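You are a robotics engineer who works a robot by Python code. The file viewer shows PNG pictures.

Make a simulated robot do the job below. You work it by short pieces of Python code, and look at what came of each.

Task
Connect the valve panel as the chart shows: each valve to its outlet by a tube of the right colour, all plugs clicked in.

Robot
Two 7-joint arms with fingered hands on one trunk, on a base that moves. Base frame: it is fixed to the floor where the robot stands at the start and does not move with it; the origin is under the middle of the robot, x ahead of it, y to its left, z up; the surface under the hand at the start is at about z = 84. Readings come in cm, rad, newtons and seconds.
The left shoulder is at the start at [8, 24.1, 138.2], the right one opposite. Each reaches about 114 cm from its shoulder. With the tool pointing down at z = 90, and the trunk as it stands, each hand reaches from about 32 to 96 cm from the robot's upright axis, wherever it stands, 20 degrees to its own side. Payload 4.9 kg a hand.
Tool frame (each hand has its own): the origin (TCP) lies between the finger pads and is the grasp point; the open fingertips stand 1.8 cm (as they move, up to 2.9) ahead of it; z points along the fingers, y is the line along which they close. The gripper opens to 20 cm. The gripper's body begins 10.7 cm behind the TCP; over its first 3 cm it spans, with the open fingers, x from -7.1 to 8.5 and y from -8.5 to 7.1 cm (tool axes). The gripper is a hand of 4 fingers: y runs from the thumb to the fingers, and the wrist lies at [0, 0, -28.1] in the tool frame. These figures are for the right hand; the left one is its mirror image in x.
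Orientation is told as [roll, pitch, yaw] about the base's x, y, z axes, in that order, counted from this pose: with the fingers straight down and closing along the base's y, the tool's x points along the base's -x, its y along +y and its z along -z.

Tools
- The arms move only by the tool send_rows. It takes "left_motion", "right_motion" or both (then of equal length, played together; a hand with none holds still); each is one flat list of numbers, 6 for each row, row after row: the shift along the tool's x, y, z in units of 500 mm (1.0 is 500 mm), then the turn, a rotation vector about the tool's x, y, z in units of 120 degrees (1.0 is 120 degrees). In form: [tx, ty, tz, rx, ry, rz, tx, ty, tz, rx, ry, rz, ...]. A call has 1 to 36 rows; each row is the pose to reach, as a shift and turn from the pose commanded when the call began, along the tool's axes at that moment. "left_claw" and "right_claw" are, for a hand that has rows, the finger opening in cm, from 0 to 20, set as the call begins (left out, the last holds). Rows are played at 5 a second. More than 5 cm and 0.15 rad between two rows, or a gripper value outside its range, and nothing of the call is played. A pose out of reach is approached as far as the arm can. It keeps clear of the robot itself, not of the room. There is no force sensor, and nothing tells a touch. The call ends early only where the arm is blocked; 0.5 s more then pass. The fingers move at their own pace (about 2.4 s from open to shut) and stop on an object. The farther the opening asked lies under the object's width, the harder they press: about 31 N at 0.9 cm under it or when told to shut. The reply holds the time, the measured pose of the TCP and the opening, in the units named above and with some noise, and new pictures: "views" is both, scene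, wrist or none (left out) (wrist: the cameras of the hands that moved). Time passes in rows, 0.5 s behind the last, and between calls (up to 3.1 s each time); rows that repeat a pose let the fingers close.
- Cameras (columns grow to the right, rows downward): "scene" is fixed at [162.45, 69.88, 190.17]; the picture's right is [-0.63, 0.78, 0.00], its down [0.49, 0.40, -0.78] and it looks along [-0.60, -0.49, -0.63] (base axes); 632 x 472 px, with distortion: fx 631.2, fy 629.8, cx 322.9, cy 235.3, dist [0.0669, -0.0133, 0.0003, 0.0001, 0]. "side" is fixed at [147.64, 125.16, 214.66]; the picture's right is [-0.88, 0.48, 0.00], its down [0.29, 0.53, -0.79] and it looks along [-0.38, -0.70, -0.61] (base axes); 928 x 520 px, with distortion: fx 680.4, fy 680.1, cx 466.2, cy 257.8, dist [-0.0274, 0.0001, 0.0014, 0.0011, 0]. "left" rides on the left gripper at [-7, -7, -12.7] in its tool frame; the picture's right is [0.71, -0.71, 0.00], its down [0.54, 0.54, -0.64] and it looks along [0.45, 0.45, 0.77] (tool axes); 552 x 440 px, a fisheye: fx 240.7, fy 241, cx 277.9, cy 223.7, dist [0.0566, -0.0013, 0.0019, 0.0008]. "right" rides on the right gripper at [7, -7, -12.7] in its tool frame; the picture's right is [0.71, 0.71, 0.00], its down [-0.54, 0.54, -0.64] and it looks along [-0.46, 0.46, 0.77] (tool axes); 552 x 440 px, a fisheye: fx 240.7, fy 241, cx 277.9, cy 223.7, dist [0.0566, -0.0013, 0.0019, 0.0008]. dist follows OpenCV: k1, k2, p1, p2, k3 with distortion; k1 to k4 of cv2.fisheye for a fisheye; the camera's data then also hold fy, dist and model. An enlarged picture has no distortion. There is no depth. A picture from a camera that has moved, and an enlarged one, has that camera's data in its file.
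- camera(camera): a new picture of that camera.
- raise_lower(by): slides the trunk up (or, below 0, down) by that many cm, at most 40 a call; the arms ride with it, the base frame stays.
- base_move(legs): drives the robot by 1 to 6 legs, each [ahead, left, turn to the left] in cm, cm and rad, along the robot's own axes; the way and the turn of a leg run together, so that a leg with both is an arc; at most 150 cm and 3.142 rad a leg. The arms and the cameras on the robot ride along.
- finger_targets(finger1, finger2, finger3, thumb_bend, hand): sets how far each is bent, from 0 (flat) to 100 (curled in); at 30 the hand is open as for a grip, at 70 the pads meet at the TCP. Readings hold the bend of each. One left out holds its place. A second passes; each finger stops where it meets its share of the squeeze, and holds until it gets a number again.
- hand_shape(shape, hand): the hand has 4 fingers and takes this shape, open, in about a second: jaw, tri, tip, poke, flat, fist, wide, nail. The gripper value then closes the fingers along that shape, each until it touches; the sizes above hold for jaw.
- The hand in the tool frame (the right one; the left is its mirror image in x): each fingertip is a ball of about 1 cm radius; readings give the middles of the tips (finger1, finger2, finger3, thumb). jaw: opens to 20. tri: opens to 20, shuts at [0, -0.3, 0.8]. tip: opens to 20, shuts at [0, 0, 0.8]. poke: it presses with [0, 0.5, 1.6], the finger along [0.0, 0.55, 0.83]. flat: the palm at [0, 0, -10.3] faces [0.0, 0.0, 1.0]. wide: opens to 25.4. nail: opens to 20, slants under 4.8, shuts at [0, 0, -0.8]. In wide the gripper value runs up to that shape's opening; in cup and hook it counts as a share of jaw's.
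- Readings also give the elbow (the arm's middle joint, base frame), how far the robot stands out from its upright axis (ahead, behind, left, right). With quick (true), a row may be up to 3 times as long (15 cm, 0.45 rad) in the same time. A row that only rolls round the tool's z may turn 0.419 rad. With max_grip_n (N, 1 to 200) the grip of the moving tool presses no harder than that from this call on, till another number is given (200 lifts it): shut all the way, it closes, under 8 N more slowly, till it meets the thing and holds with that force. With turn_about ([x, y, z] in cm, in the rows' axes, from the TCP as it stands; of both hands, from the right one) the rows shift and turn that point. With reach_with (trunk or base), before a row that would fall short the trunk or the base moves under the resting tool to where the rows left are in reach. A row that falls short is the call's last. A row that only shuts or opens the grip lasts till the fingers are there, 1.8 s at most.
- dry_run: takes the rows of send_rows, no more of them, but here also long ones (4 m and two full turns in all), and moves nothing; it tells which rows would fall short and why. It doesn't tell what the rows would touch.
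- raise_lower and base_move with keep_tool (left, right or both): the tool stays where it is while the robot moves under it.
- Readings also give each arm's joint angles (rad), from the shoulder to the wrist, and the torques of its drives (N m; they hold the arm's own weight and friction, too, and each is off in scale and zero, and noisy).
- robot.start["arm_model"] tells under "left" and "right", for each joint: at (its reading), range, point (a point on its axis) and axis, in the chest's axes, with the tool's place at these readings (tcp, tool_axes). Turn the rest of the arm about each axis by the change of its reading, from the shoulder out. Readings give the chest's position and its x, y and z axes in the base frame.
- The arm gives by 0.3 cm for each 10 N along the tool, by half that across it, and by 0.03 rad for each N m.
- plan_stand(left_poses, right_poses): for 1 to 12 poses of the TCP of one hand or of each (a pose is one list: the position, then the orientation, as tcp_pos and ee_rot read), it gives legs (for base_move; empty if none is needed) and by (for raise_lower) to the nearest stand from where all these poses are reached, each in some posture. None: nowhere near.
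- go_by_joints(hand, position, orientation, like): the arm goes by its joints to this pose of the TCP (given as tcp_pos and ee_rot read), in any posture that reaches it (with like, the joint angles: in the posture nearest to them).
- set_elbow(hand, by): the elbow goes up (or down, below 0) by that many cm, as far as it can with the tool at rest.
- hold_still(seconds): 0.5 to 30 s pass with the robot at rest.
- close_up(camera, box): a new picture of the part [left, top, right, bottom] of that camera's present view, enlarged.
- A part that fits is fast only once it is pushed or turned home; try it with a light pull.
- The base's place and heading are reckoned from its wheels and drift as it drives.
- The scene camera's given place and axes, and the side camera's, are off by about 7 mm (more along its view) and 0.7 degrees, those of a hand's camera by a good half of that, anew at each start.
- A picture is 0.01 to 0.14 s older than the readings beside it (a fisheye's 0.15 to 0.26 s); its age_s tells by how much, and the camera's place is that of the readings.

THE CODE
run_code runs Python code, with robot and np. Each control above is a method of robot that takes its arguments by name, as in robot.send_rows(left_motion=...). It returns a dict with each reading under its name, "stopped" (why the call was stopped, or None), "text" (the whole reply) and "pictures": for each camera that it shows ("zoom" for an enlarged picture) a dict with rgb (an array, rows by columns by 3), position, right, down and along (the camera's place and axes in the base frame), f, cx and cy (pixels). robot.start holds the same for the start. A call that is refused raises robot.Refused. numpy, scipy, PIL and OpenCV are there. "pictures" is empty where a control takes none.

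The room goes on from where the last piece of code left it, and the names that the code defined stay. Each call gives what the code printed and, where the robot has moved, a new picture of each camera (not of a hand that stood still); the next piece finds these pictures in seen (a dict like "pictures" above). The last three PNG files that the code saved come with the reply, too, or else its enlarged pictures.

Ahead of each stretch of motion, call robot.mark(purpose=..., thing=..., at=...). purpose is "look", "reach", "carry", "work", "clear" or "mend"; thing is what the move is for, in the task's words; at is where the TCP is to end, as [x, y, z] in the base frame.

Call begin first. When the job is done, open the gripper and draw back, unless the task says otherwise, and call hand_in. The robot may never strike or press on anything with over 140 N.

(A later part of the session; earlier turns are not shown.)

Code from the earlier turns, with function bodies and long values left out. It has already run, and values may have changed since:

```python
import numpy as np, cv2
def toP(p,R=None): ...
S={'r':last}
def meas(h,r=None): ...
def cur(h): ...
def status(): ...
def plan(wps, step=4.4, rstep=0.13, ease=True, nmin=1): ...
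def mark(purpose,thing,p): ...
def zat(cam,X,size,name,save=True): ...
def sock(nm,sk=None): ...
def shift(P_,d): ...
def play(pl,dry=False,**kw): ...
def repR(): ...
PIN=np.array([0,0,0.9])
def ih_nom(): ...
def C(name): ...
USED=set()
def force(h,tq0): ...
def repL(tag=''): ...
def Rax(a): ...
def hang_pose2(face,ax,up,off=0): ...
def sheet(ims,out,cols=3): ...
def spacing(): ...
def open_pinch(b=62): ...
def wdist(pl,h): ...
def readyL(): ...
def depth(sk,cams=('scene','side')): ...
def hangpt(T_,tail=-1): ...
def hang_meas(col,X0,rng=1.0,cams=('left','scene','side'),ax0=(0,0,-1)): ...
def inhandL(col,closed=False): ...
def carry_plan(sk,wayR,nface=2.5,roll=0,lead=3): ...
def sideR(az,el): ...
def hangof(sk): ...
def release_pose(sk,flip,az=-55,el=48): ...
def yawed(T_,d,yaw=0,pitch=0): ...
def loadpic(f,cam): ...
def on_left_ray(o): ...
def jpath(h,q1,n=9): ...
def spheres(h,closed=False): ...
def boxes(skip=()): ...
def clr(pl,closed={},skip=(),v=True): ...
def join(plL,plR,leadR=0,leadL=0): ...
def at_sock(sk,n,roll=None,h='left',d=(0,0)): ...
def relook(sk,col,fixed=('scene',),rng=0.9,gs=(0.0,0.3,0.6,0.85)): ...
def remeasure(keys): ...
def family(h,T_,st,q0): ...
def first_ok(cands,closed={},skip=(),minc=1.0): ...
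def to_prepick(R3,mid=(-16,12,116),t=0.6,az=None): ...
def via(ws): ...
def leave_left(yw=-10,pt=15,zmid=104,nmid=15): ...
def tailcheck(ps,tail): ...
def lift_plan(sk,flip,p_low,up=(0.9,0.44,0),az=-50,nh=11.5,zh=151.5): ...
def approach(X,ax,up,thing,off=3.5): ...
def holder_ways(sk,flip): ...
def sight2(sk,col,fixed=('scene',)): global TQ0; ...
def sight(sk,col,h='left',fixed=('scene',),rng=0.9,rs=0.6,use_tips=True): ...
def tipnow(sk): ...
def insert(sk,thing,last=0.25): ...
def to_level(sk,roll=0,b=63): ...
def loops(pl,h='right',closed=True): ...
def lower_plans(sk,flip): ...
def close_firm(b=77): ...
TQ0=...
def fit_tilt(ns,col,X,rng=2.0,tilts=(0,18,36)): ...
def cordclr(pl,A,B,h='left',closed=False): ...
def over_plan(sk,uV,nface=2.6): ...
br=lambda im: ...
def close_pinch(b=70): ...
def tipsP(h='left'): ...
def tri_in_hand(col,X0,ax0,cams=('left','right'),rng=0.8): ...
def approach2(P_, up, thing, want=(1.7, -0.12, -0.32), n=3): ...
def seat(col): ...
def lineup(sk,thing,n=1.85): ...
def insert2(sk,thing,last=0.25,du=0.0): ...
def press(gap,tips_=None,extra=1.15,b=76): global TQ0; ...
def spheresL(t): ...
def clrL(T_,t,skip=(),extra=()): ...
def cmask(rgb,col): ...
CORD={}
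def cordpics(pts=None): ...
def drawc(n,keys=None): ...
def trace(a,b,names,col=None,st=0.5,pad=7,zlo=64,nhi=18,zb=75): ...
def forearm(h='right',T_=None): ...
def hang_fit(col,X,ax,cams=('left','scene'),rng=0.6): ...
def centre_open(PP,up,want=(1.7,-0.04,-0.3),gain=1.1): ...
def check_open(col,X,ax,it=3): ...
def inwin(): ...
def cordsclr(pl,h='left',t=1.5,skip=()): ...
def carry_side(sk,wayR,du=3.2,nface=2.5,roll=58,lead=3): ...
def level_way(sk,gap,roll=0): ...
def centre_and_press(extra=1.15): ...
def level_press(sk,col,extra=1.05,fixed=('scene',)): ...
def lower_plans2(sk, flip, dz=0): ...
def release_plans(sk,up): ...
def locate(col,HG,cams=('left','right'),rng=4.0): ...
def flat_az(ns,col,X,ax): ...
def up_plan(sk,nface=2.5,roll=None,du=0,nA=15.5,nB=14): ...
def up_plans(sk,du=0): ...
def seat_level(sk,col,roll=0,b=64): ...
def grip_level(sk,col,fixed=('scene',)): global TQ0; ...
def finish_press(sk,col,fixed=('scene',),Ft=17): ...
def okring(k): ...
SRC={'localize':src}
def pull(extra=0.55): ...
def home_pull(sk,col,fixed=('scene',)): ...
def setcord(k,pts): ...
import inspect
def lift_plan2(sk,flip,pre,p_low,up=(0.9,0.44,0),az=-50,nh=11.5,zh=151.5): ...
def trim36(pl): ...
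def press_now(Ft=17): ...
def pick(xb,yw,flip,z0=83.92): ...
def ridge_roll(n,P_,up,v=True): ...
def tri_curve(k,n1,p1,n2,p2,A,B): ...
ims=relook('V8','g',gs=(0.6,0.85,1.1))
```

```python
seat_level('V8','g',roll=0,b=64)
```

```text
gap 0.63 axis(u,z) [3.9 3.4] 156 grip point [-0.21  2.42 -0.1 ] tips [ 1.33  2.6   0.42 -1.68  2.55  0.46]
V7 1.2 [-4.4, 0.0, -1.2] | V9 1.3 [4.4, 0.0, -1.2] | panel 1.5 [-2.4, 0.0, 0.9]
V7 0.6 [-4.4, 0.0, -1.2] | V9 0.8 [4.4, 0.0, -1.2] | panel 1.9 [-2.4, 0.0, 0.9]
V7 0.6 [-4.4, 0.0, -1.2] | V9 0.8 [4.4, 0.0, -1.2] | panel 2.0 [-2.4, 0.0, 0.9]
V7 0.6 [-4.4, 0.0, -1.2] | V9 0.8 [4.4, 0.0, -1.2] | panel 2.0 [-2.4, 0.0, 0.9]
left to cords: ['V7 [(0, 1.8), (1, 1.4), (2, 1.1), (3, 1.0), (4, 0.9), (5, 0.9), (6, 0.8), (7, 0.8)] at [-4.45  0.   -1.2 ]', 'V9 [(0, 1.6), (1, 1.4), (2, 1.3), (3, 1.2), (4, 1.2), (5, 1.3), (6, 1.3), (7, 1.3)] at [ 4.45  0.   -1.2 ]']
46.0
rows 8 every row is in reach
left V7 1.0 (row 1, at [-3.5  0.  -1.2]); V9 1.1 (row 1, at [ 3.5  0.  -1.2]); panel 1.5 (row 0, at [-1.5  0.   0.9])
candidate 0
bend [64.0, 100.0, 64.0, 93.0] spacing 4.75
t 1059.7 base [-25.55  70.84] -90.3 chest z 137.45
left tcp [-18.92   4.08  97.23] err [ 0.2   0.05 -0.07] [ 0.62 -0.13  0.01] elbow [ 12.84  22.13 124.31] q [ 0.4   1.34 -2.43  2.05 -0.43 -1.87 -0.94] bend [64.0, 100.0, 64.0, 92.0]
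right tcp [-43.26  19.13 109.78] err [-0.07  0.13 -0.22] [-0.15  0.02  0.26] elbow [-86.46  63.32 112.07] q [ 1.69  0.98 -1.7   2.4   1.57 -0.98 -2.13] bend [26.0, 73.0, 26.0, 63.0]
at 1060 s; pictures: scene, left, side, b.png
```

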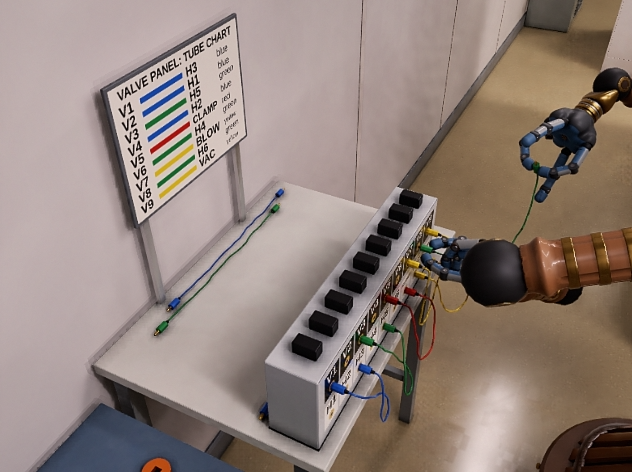

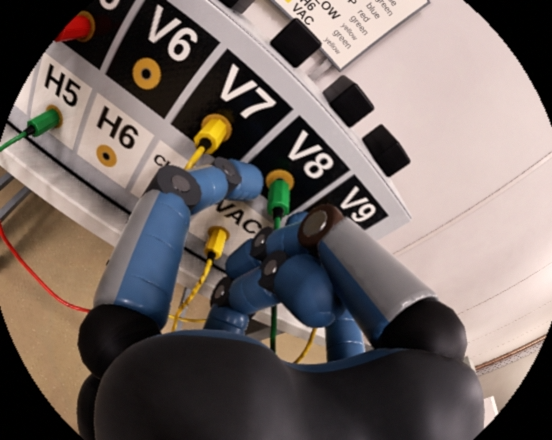

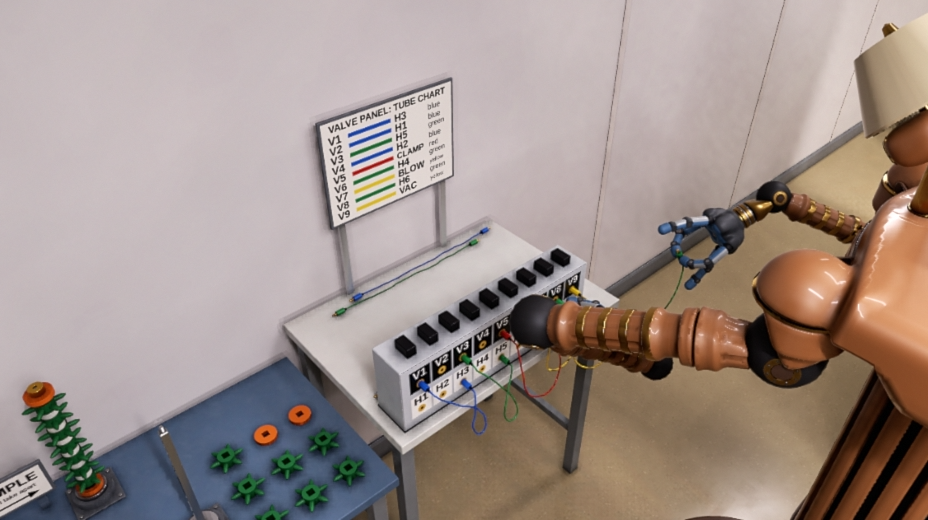

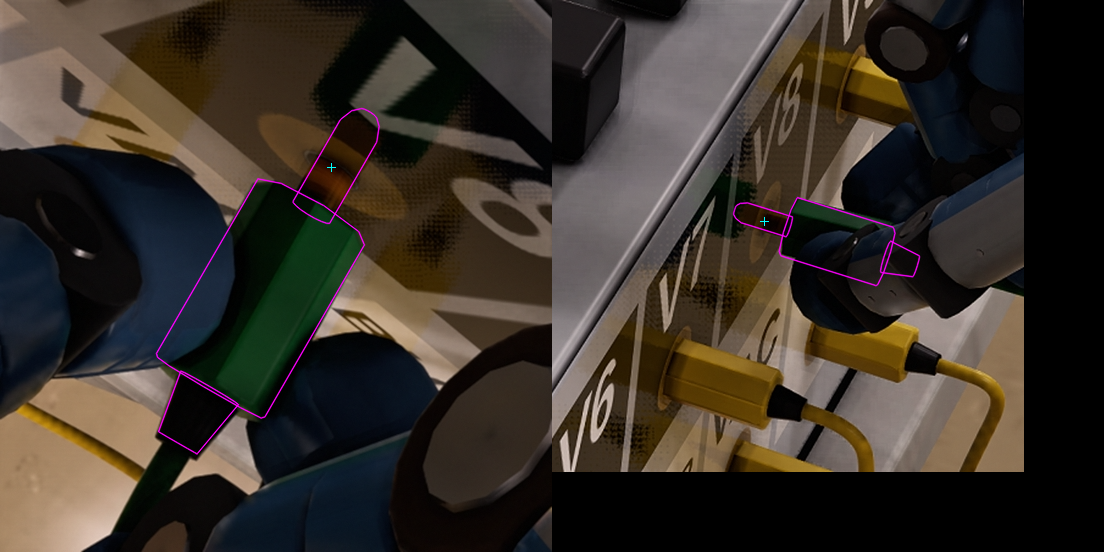

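```python
grip_level('V8','g')
```

```text
gap 0.74 axis(u,z) [2.  3.1] 183 grip point [-0.12  2.53 -0.13] tips [ 2.54  3.09 -0.11 -2.3   3.19 -0.07]
bend [70.0, 100.0, 68.0, 94.0] spacing 3.02
start err [ 0.11  0.56 -0.11] F on plug [ -3. -11.  -0.] tips [-1.2   0.04  0.47  1.55  0.1   0.53]
e0 [ 0.16 -0.01 -0.03]
at 1072 s; pictures: scene, left, side, b.png
```

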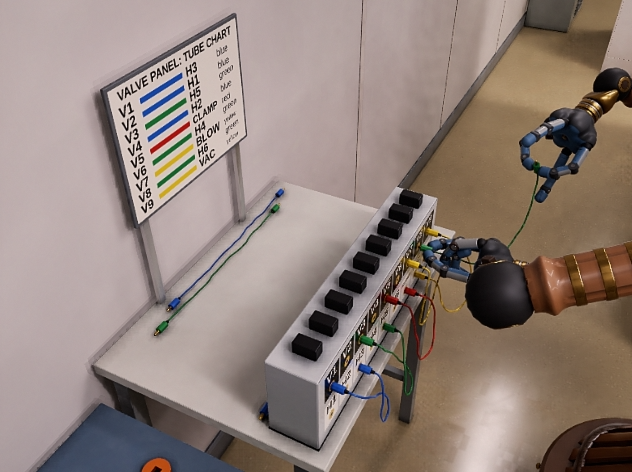

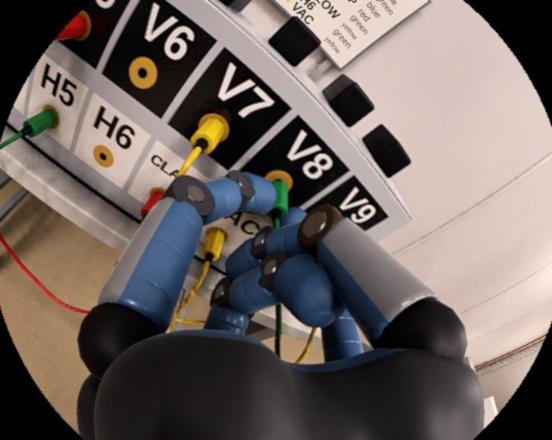

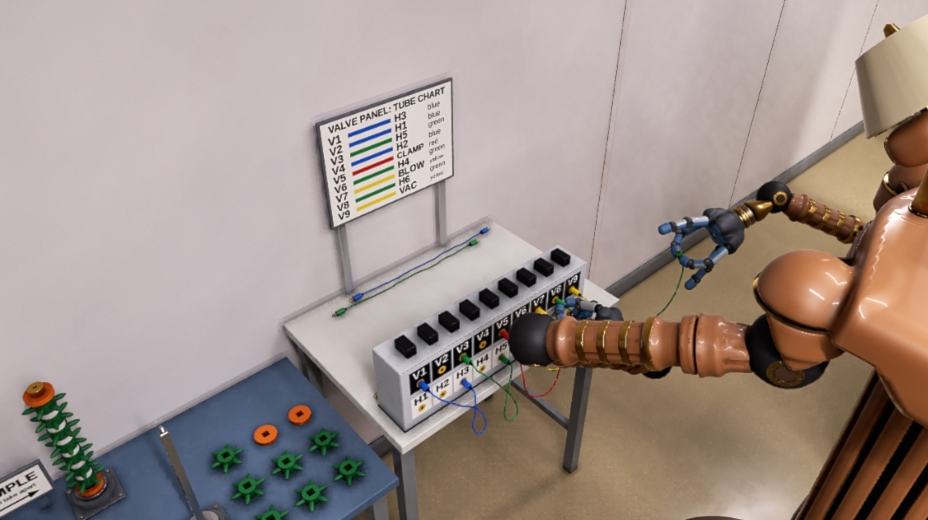

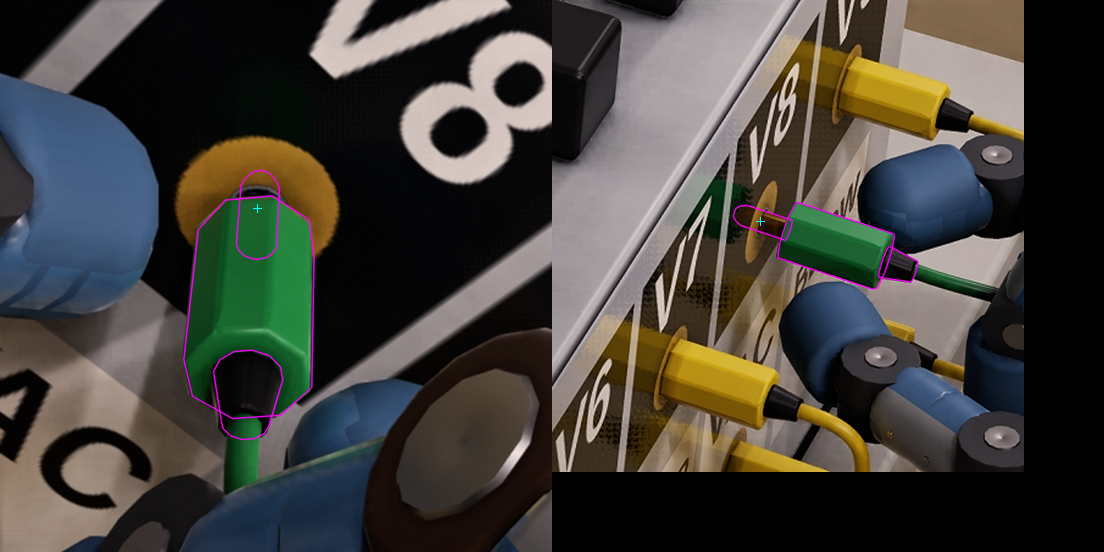

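```python
ims=relook('V8','g',gs=(0.35,0.6,0.75)); sheet(ims,'b',2); repL(); print(spacing())
```

```text
gap 0.67 axis(u,z) [5.  4.9] 129 grip point [-0.23  2.45 -0.22] tips [ 1.18  3.2  -0.17 -1.57  3.17 -0.24]
 err [ 0.11  0.56 -0.11] F on plug [ -3. -11.  -0.] tips [-1.2   0.04  0.47  1.55  0.1   0.53]
2.7513087794720534
at 1072 s; pictures: b.png
```

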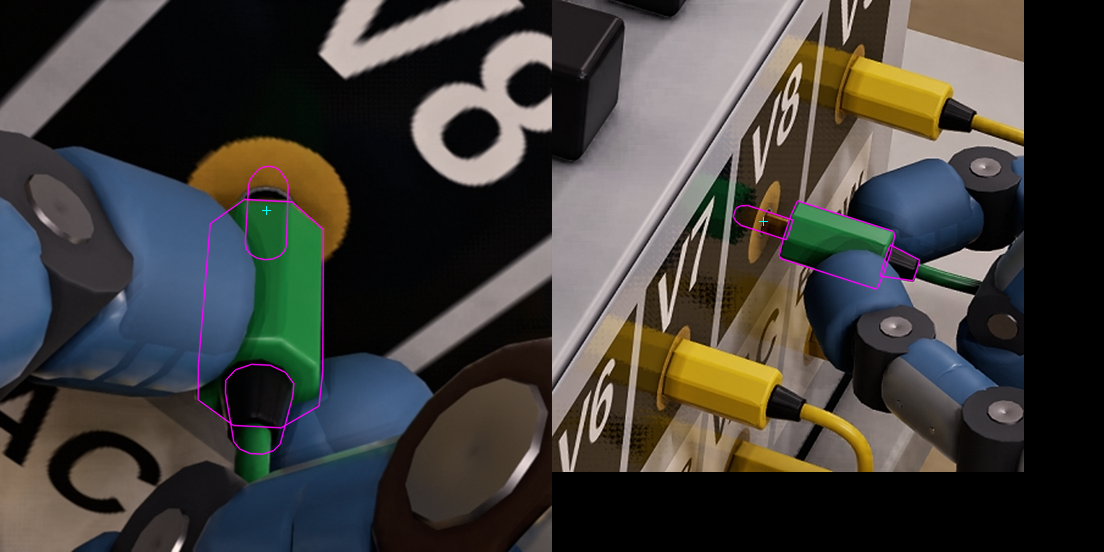

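```python
def press_now(Ft=17,g=1.25):
    c=S['ctr']; f=-force('left',TQ0)[1]
    d=np.array([-g*c[0],-(S['gap']+0.1+max(0,Ft-f)*0.045),-g*c[2]]); print('push',d,'from F %.0f'%f)
    T_=cur('left'); play({'left':[shift(T_,[d[0]*l,d[1]*k,d[2]*l]) for k,l in ((0.05,0.7),(0.3,1),(0.7,1),(1.0,1))]}); repL('push'); print('spacing %.2f'%spacing())
press_now(g=1.4)
```

```text
push [ 0.32 -1.04  0.3 ] from F 11
push err [-0.    0.81 -0.17] F on plug [ -1. -15.   1.] tips [-1.2   0.04  0.47  1.65  0.17  0.6 ]
spacing 2.86
at 1074 s; pictures: scene, left, side
```

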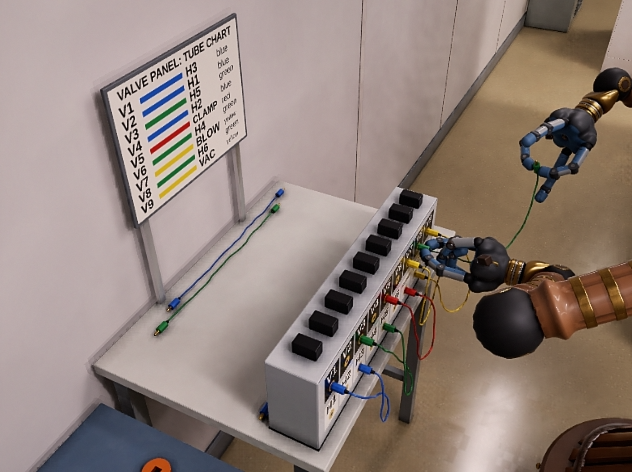

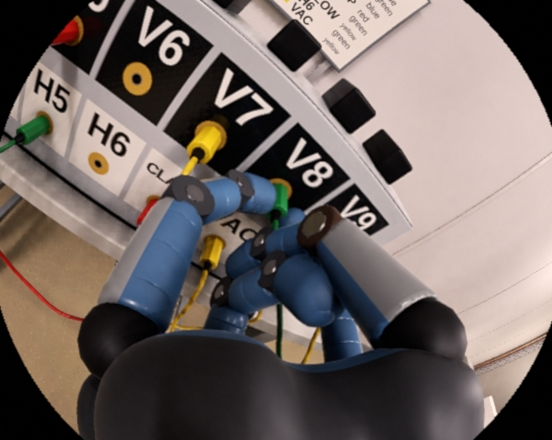

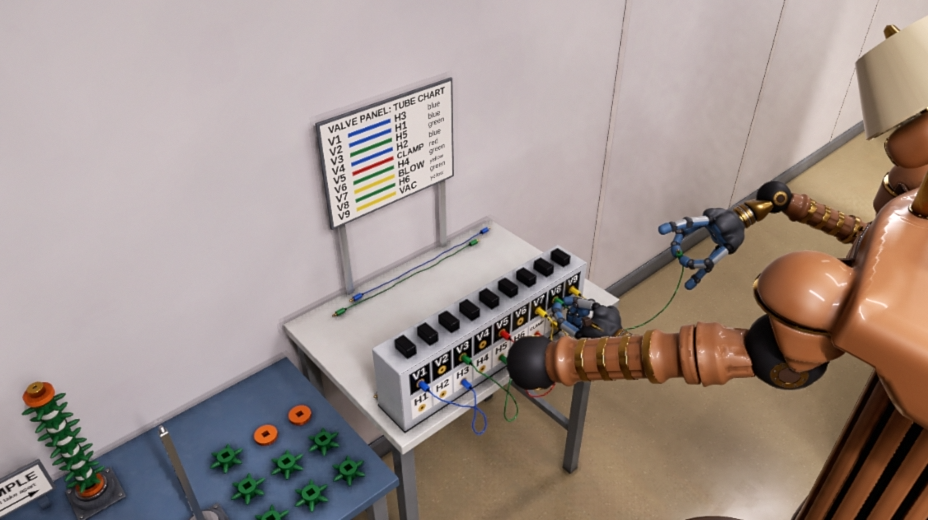

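```python
home_pull('V8','g')
```

```text
gap 0.08 axis(u,z) [-2.5 -2.6] 97 grip point [0.06 1.88 0.06] tips [ 1.34  2.43  0.03 -1.51  2.35 -0.1 ]
 err [-0.    0.81 -0.17] F on plug [ -1. -15.   1.] tips [-1.2   0.04  0.47  1.65  0.17  0.6 ]
pull 1.39 err [ 0.06 -0.36 -0.18] F on plug [-0.  8.  2.] tips [-1.34  0.03  0.53  1.66  0.1   0.72]
spacing 3.01
at 1075 s; pictures: scene, left, side, b.png
```

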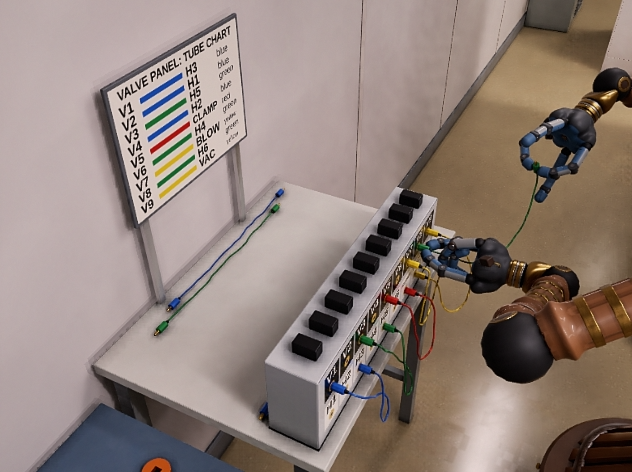

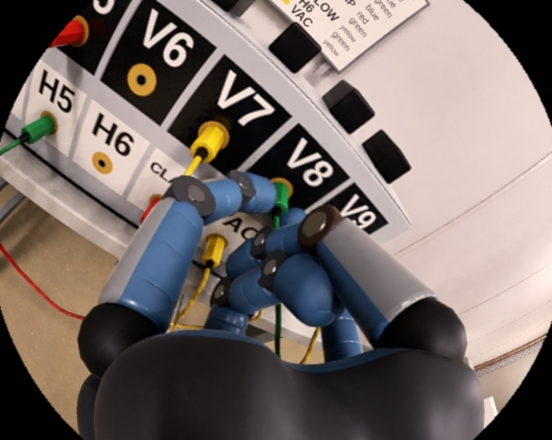

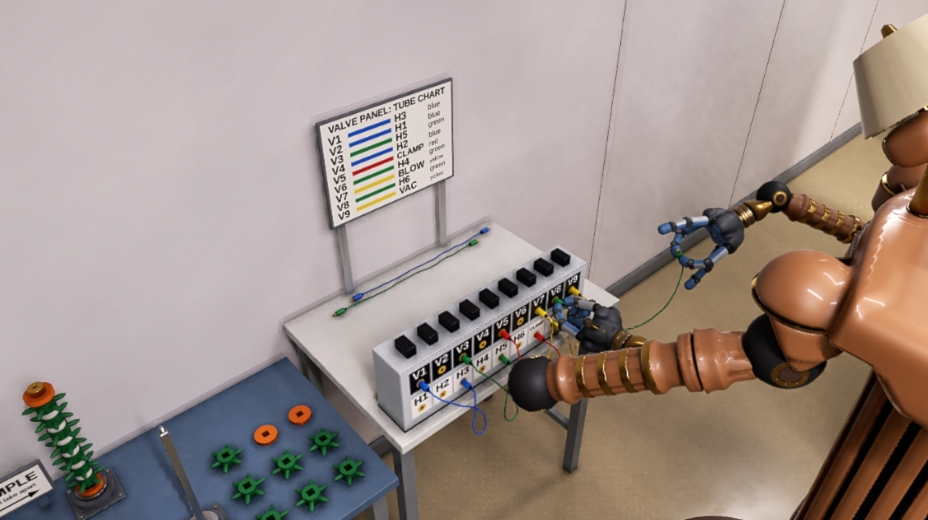

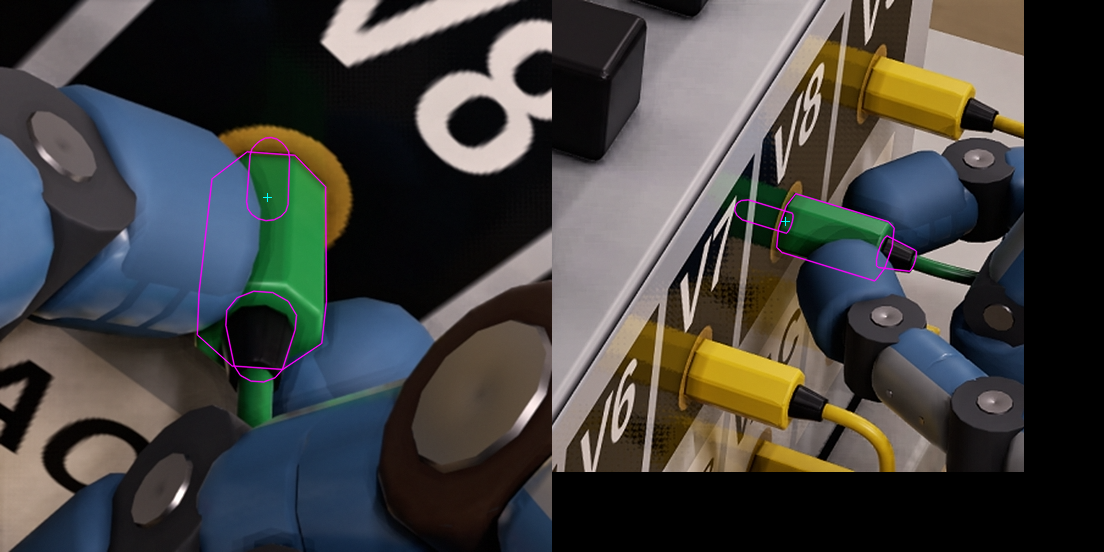

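```python
ims=depth('V8',('scene',)); USED.add('V8')
pl=first_ok(lower_plans2('V8',False,0),{'right':True},skip=('V8',),minc=-0.3)
if pl: print(len(pl['left']),wdist(pl,'right'),wdist(pl,'left')); cordsclr(pl,t=2.45); cordsclr(pl,'right'); print([round(float(np.linalg.norm(b[0]-sock('V8')-[0,4,0])),1) for b in pl['right']])
```

```text
V8 ['scene gap 0.05 ax [ 0.1 -0.6] n46']
rows 30 every row is in reach
left V7 0.7 (row 0, at [-4.   0.   0.9]); V9 1.3 (row 0, at [4.  0.  0.9]); panel 3.7 (row 0, at [-4.   0.   0.9])
right legR 3.5 (row 29, at [-12.6   0.   -1. ]); table 8.3 (row 20, at [-12.6   0.   -1. ]); panel 13.7 (row 19, at [-12.6   0.   -1. ])
hands 14.4 (row 3)
candidate 0
30 [39. 39. 39. 39. 40. 40. 41. 41. 41. 42. 42. 43. 43. 44. 44. 45. 46. 47. 49. 51. 53. 55. 57. 59. 62. 64. 68. 71. 74. 75.] [49. 44. 40. 38. 36. 36. 35. 35. 36. 36. 37. 38. 39. 40. 41. 43. 44. 44. 45. 47. 48. 50. 52. 54. 57. 60. 63. 65. 67. 68.]
left to cords: ['V7 [(0, 1.9)] at [-4.45  0.   -1.2 ]', 'V9 [] at [ 4.45  0.   -1.2 ]']
right to cords: []
[30.5, 29.8, 28.9, 28.2, 27.8, 27.5, 27.3, 27.2, 27.2, 27.2, 27.2, 27.2, 27.3, 27.4, 27.6, 27.8, 28.3, 28.9, 30.0, 31.4, 32.9, 34.4, 35.9, 37.6, 39.4, 41.2, 42.1, 42.4, 42.9, 43.1]
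at 1076 s; pictures: scene, side, 1557_zoom.png
```

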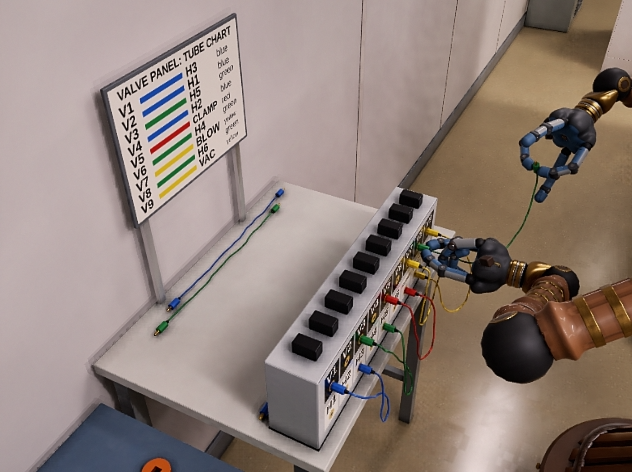

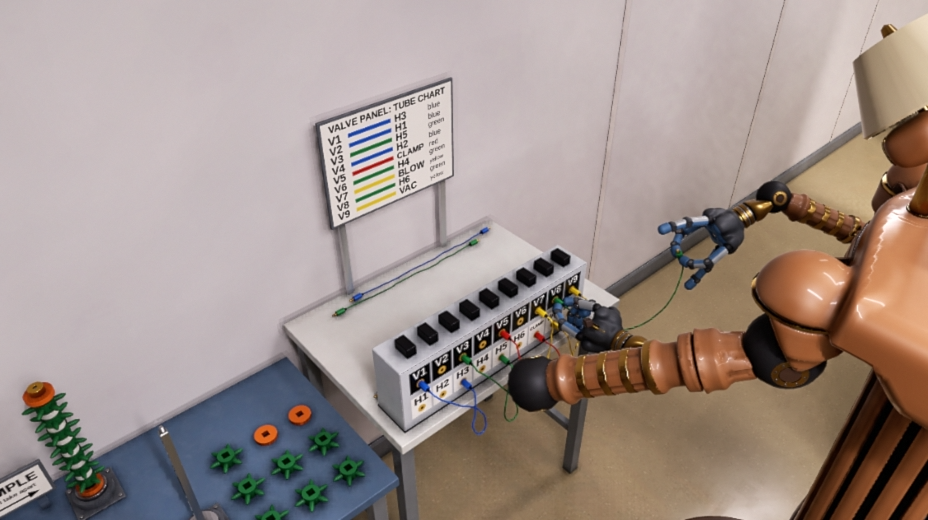

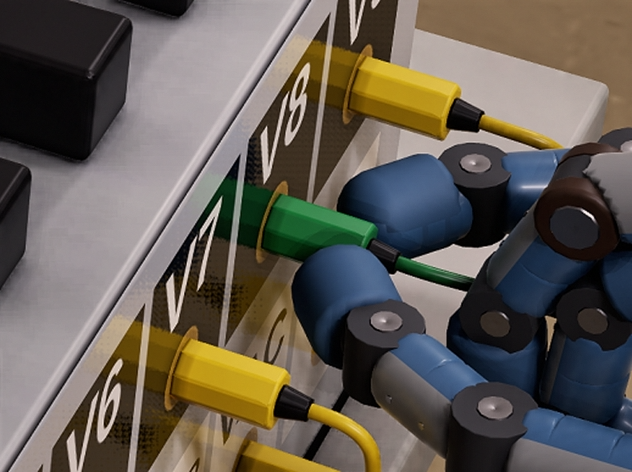

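```python
mark('clear','green tube',pl['left'][5][0]); open_pinch(63)
mark('carry','green tube',pl['right'][-1][0]); play(pl); status(); repR()
```

```text
bend [63.0, 100.0, 63.0, 92.0] spacing 5.56
t 1087.5 base [-25.55  70.84] -90.3 chest z 137.32
left tcp [ 3.89 19.06 65.36] err [0.07 0.06 0.36] [-0.14  0.11 -0.11] elbow [ 36.86  50.43 116.7 ] q [ 1.32  1.17 -2.55  1.55  0.13  0.27  0.62] bend [63.0, 100.0, 63.0, 92.0]
right tcp [-22.57   7.3   54.83] err [-0.19 -0.14  0.08] [ 0.02  0.21 -0.14] elbow [-25.32  56.82  99.93] q [ 1.67 -0.62 -1.11  1.23  0.23 -0.67 -1.41] bend [26.0, 74.0, 26.0, 63.0]
tcp [-22.57   7.3   54.83] err [-0.19 -0.14  0.08] tips z [54.36 56.56 54.42 54.57] [-0.02  1.57 -0.92  0.   -1.37 -0.88] open 1.23 tq [ -1.82 -16.42  -7.66   8.18   0.81   0.26   0.01]
at 1088 s; pictures: scene, right, left, side
```

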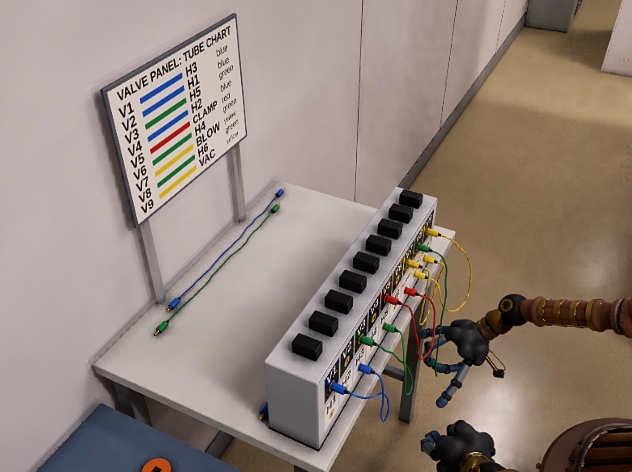

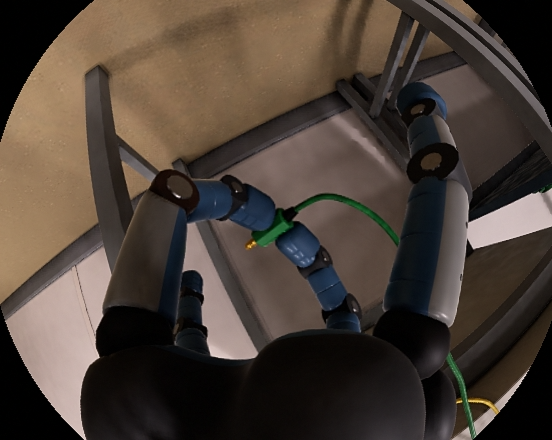

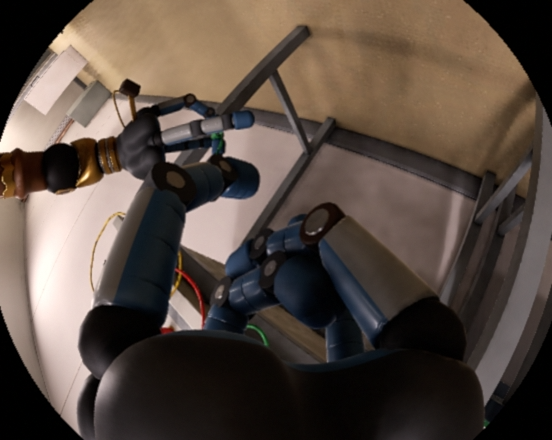

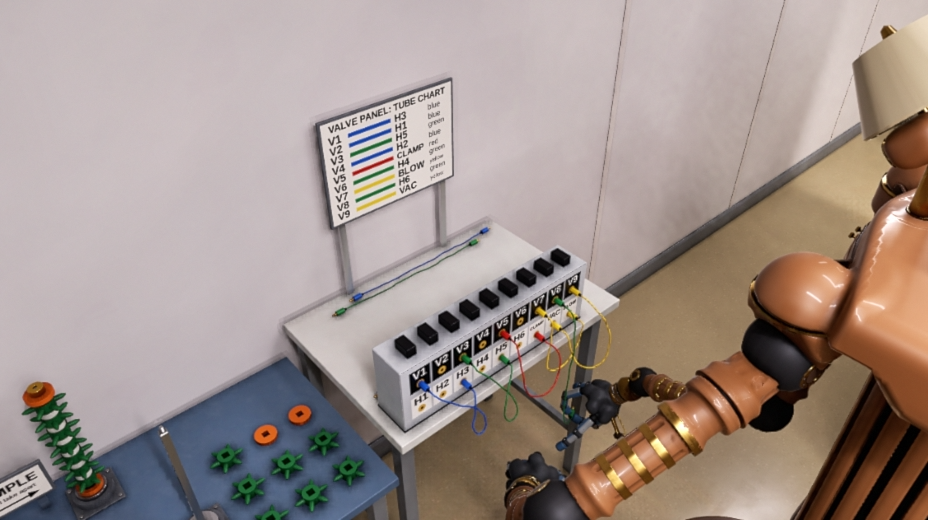

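```python
ims=depth('V8'); UPH=np.array([0.8,0.6,0])
pl=first_ok(release_plans('V8',UPH),minc=0.5); 
if pl: print(len(pl['left']),wdist(pl,'right'),wdist(pl,'left')); cordsclr(pl,t=2.75); cordsclr(pl,'right')
a=zat('side',[-20,7,75],190,'a',0); b=zat('scene',[-20,7,75],180,'b',0); sheet([a['rgb'],b['rgb']],'a',2)
```

```text
V8 ['scene gap 0.04 ax [0.3 0.1] n61', 'side gap 0.05 ax [-0.5 -0.4] n49']
rows 16 every row is in reach
left table 15.4 (row 0, at [ 7.3  0.  -4.5]); H3 19.6 (row 0, at [  0.   4. -13.]); panel 20.2 (row 7, at [  4.   0. -13.])
right legR 1.6 (row 0, at [-14.6   0.   -1. ]); table 9.4 (row 14, at [14.6  0.  -1. ]); panel 15.4 (row 14, at [14.6  0.  -1. ])
hands 12.8 (row 3)
candidate 0
16 [75. 75. 75. 73. 70. 69. 69. 68. 68. 68. 69. 69. 69. 70. 70. 70.] [68. 68. 68. 68. 68. 68. 68. 68. 69. 71. 72. 74. 75. 77. 79. 79.]
left to cords: []
right to cords: []
at 1088 s; pictures: scene, side, a.png
```

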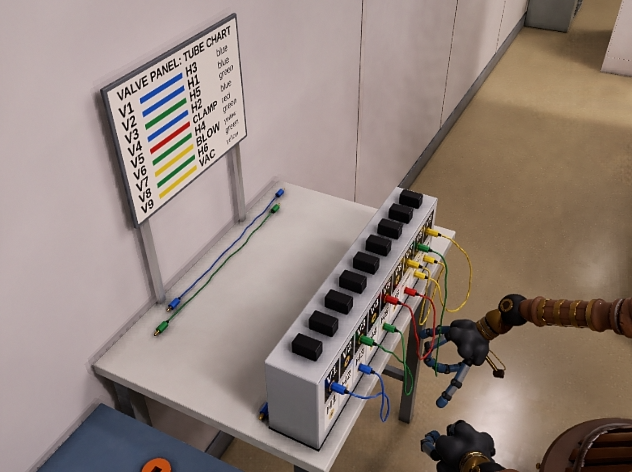

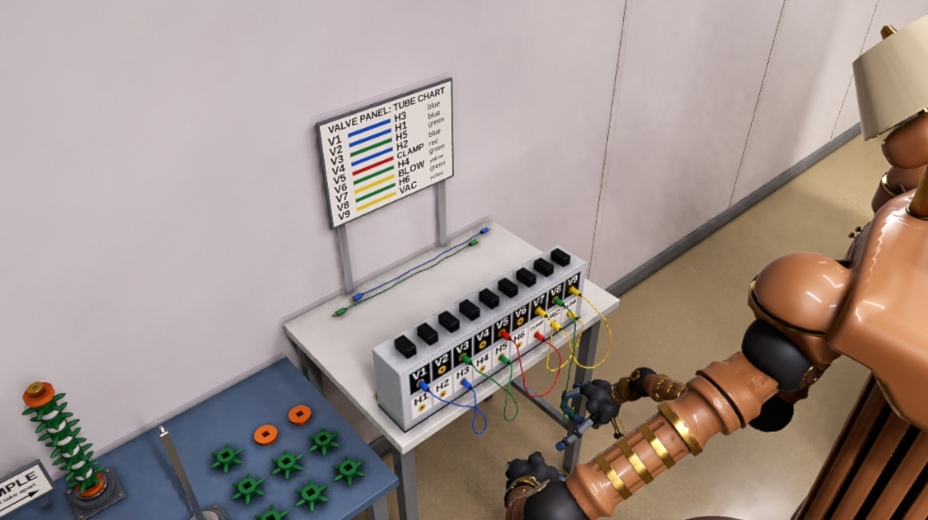

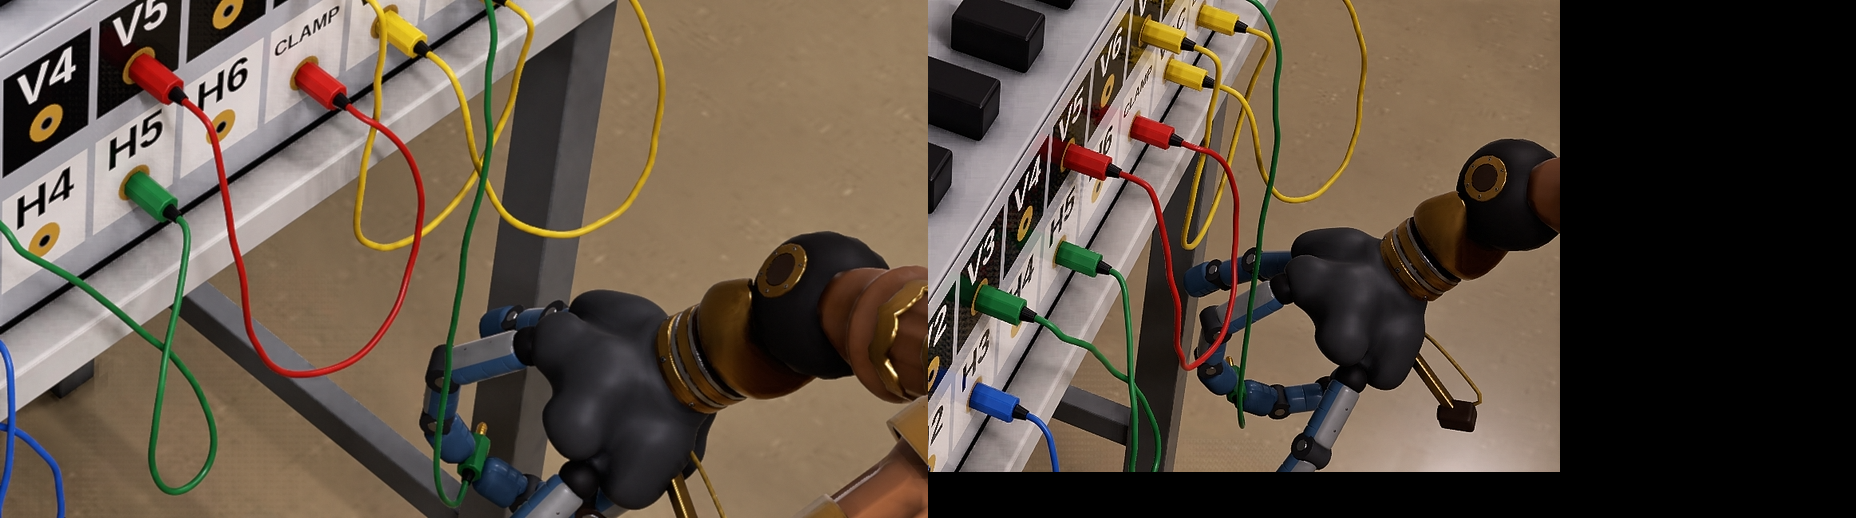

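```python
mark('reach','green tube',pl['left'][-1][0]); play(pl,right_claw=4.0); status()
```

```text
t 1092.5 base [-25.55  70.84] -90.3 chest z 137.24
left tcp [-12.43  10.82  51.11] err [ 0.19  0.2  -0.05] [-0.03 -0.25 -0.16] elbow [ 19.57  44.8  101.95] q [ 0.97  0.72 -2.29  1.04  0.13  0.21  0.59] bend [63.0, 100.0, 63.0, 93.0]
right tcp [-45.29  15.91  66.  ] err [-0.11 -0.09 -0.05] [ 0.01 -0.05 -0.02] elbow [-47.31  59.57  92.6 ] q [ 1.55 -0.09 -1.01  1.44  0.92 -1.6  -0.24] bend [0.0, 67.0, 0.0, 57.0]
at 1093 s; pictures: scene, right, left, side
```

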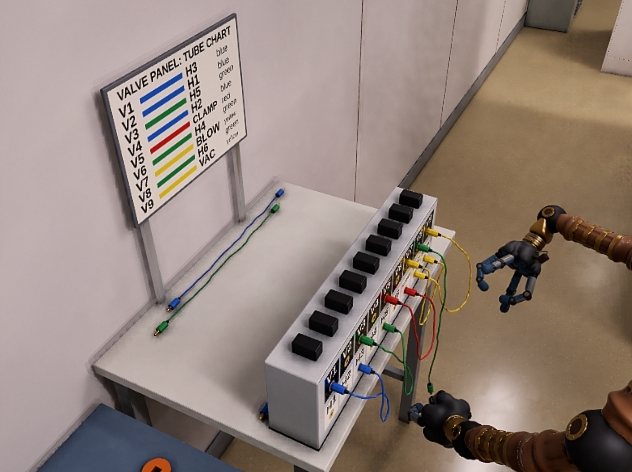

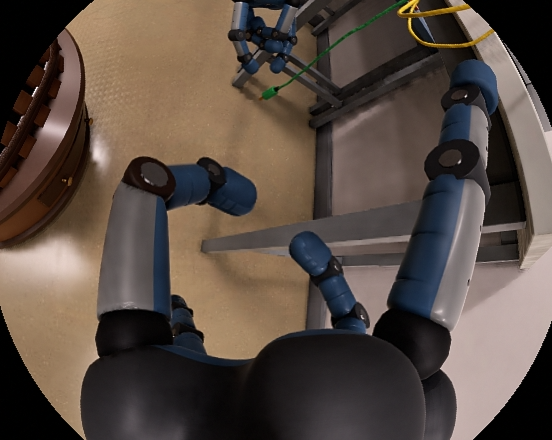

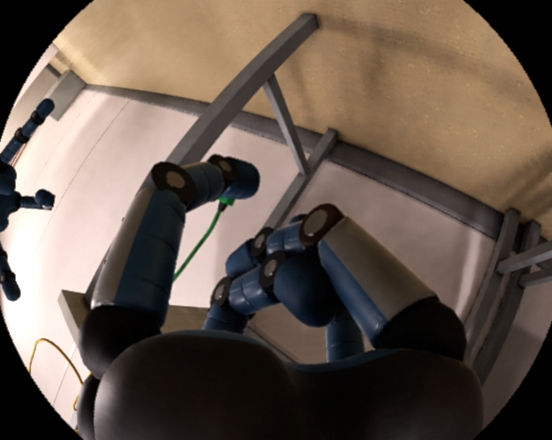

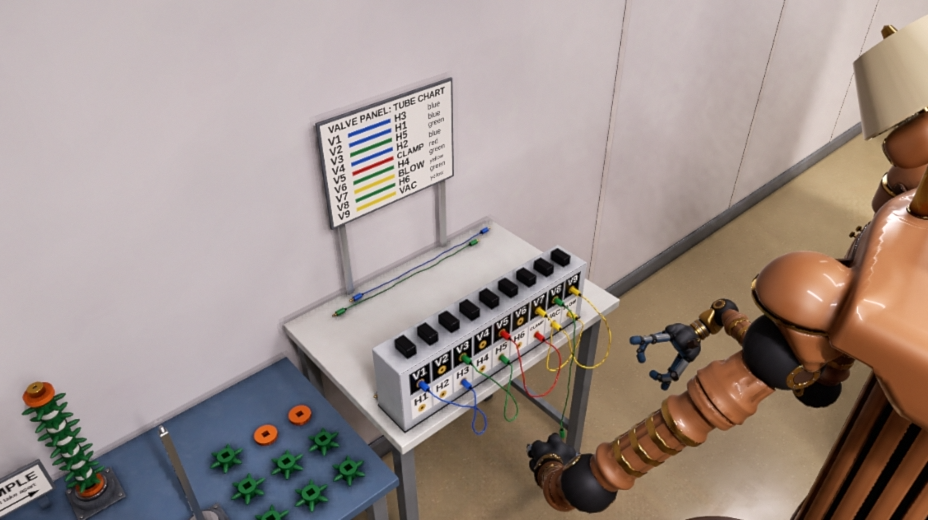

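```python
X,ax=locate('g',hangof('V8')+[0,2,0]); az=flat_az(['wleft','wright'],'g',X,ax); print(X,ax,az)
PPx=(X,Rax(ax)); ridge_roll('wright',PPx,UPH)
```

```text
68 [-18.11   8.23  48.68] [-0.06  0.21 -0.98]
68 [-18.11   8.23  48.67] [-0.07  0.21 -0.97]
68 [-18.12   8.22  48.68] [-0.07  0.21 -0.98]
68 [-18.09   8.22  48.65] [-0.07  0.22 -0.97]
left 24 [-18.88   8.63  49.48] [-0.02  0.24 -0.97] tri [-18.89   8.64  49.47] [0.03 0.03]
[(86.0, [21.0, 18.0]), (83.3, [14.0, 16.0]), (80.8, [29.0, 23.0]), (78.7, [45.0, 3.0]), (78.1, [5.0, 5.0]), (77.9, [37.0, 43.0])]
[-18.89   8.64  49.47] [-0.04  0.23 -0.97] 21.0
ridges [(np.float64(-1.06), np.float64(0.009)), (np.float64(-1.0), np.float64(0.009)), (np.float64(-0.86), np.float64(0.007)), (np.float64(-0.73), np.float64(0.146)), (np.float64(-0.51), np.float64(0.009)), (np.float64(-0.31), np.float64(0.094)), (np.float64(0.3), np.float64(0.053)), (np.float64(0.51), np.float64(0.007)), (np.float64(0.61), np.float64(0.008)), (np.float64(0.76), np.float64(0.196)), (np.float64(1.02), np.float64(0.023))]
flats off by [(22, np.float64(0.02)), (21, np.float64(0.02)), (20, np.float64(0.02)), (-14, np.float64(0.02))] flat az 14
at 1093 s; pictures: a.png
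```

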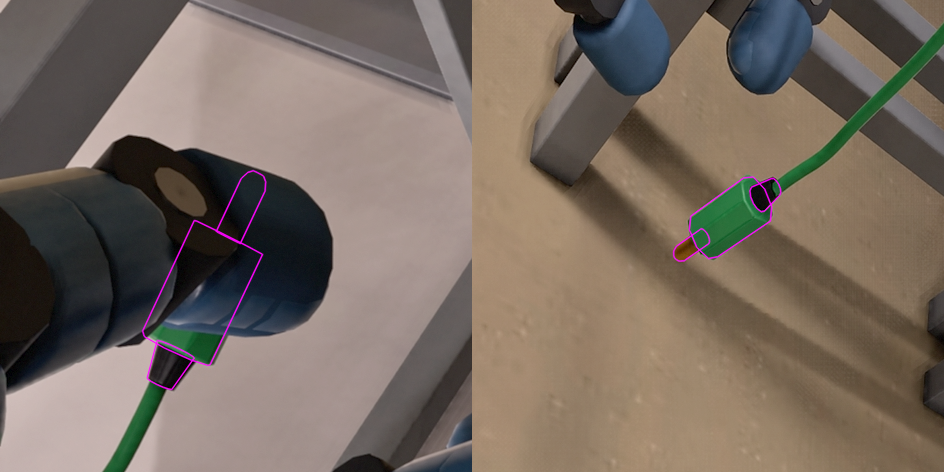

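```python
src=inspect.getsource(ridge_roll).replace("np.minimum(np.interp(inner*k+o,s,gr),0.02)","np.sqrt(np.minimum(np.interp(inner*k+o,s,gs_),0.05))").replace("    up=np.array(up,float);","    gs_=gaussian_filter1d(gr,2); up=np.array(up,float);").replace("for k in (0.97,1,1.03) for o in (-0.02,0,0.02)","for k in (0.97,1,1.03) for o in (o0,)").replace("    if v: print('ridges',[(round(s[i],2),round(gr[i],3)) for i in pk])","    lo=max([i for i in range(len(s)) if -0.9<s[i]<-0.66],key=lambda i:gr[i]); hi=max([i for i in range(len(s)) if 0.66<s[i]<0.9],key=lambda i:gr[i]); o0=(s[lo]+s[hi])/2\n    if v: print('ridges',[float(round(s[i],2)) for i in pk if gr[i]>0.012],'sides',s[[lo,hi]])")
exec(src); SRC['ridge_roll']=src; ridge_roll('wright',PPx,UPH)
UPH=np.array([np.cos(np.radians(19)),np.sin(np.radians(19)),0])
T1=hang_pose2(X,ax,UPH,2.5); T2=hang_pose2(X,ax,UPH,0); pl=plan({'left':[T1,T2]},step=2.5); print(wdist(pl,'left')); pl=first_ok([pl])
if pl: pl=plan({'left':[T1]},step=2.5); mark('reach','green tube',T1[0]); play(pl); status()
```

```text
ridges [-0.73, -0.31, 0.3, 0.76, 1.02] sides [-0.73  0.76]
flats off by [(-19, np.float64(0.211)), (-20, np.float64(0.211)), (-21, np.float64(0.206)), (-18, np.float64(0.205))] flat az 54
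[80. 81. 83. 85. 85. 85.]
rows 6 every row is in reach
left table 8.2 (row 5, at [  0.   0. -28.]); panel 13.1 (row 5, at [  0.   0. -28.]); H5 15.2 (row 5, at [  0.   0. -28.])
candidate 0
t 1094.4 base [-25.55  70.84] -90.3 chest z 137.33
left tcp [-15.59   9.2   51.61] err [ 0.17  0.06 -0.22] [ 0.15 -0.09  0.09] elbow [ 10.36  34.25 104.74] q [ 0.49  0.83 -2.35  0.61  0.07  0.72  1.05] bend [63.0, 100.0, 63.0, 93.0]
right tcp [-45.33  15.9   65.97] err [-0.15 -0.1  -0.08] [-0.04 -0.27  0.21] elbow [-47.25  59.65  92.83] q [ 1.56 -0.09 -1.01  1.44  0.92 -1.6  -0.24] bend [0.0, 67.0, 0.0, 57.0]
at 1094 s; pictures: scene, left, side
```

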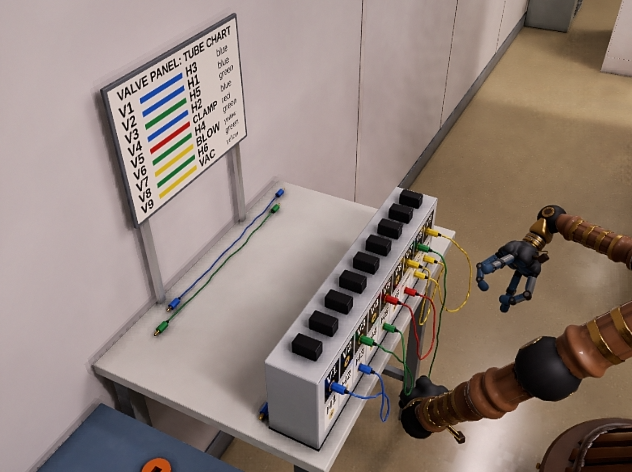

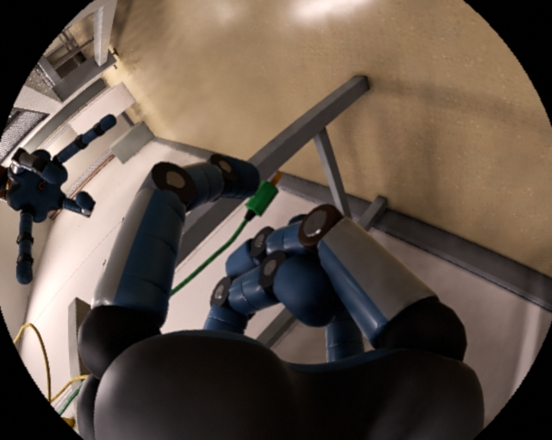

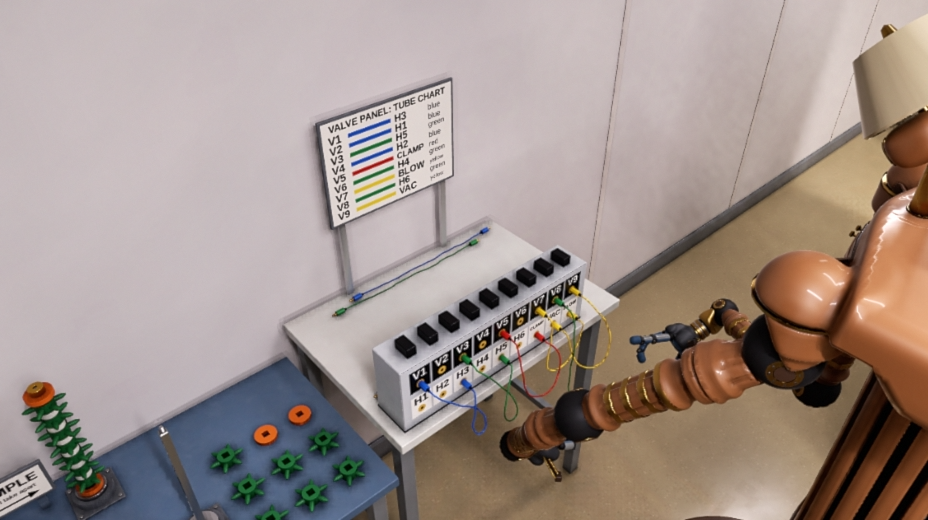

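```python
PP=check_open('g',X,ax); print(PP[1][:,0]); ridge_roll('wleft',PP,UPH)
def tribased(): 
    T_=toP(*meas('left')); tb=ih_nom()['R'].T@(T_[1].T@(X-T_[0])-PIN); print('tri-based',tb); return tb
tribased()
```

```text
left face from pinch (ax,left,up) [ 1.58 -0.2  -2.99] axis left/up deg [-1.7  0.3]
[-19.11   8.33  49.34] flats off by -4 [(155, 0.0), (156, 0.0), (154, 0.0)]
[-0.02  0.2  -0.98]
ridges [-1.02, -0.92, -0.78, -0.71, -0.6, -0.5, -0.44, -0.04, 0.06, 0.55, 0.63, 0.81] sides [-0.78  0.81]
flats off by [(-2, np.float64(0.224)), (-3, np.float64(0.224)), (-1, np.float64(0.223)), (-4, np.float64(0.216))] flat az 20
tri-based [ 1.52  0.05 -2.68]
at 1094 s; pictures: a.png
```

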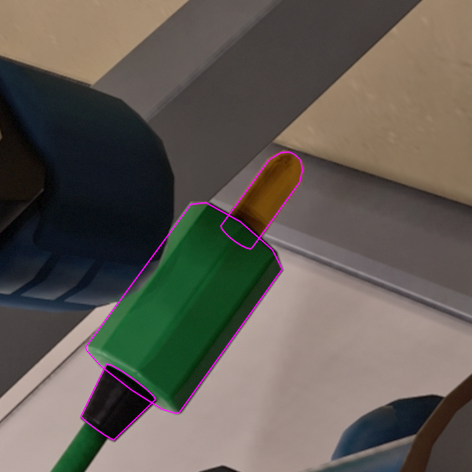

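```python
def on_ray(PP,X,w=0.7):
    c=C('wleft')['position']; d=PP[0]-c; L_=np.linalg.norm(d); d/=L_; return (c+d*(w*((X-c)@d)+(1-w)*L_),PP[1])
def arm_cords(T_=None,h='left'):
    p,R=toP(*meas(h)) if T_ is None else T_; w=p-28.1*R[:,2]; e=toP(np.array(S['r'][h+'_elbow'],float),np.eye(3))[0]; P_=np.r_[np.linspace(p-18*R[:,2],w,6),np.linspace(w,e,30)]
    print('wrist',w,'axis to cords',{k:round(float(np.linalg.norm(P_[:,None]-Q[None],axis=2).min()),1) for k,Q in CORD.items()})
arm_cords(); arm_cords(T2); cordsclr({'left':[cur('left'),T2]},t=2.75)
P2=on_ray(PP,X); print(P2[0])
```

```text
wrist [ 5.75 12.13 69.65] axis to cords {'V7': 20.2, 'V3': 6.5, 'V1': 9.9, 'V5': 12.8, 'V9': 25.1}
wrist [ 3.24 11.28 69.74] axis to cords {'V7': 18.4, 'V3': 5.4, 'V1': 10.8, 'V5': 10.9, 'V9': 23.0}
left to cords: []
[-18.9    8.48  49.43]
at 1094 s; pictures: none, as the robot has not moved
```

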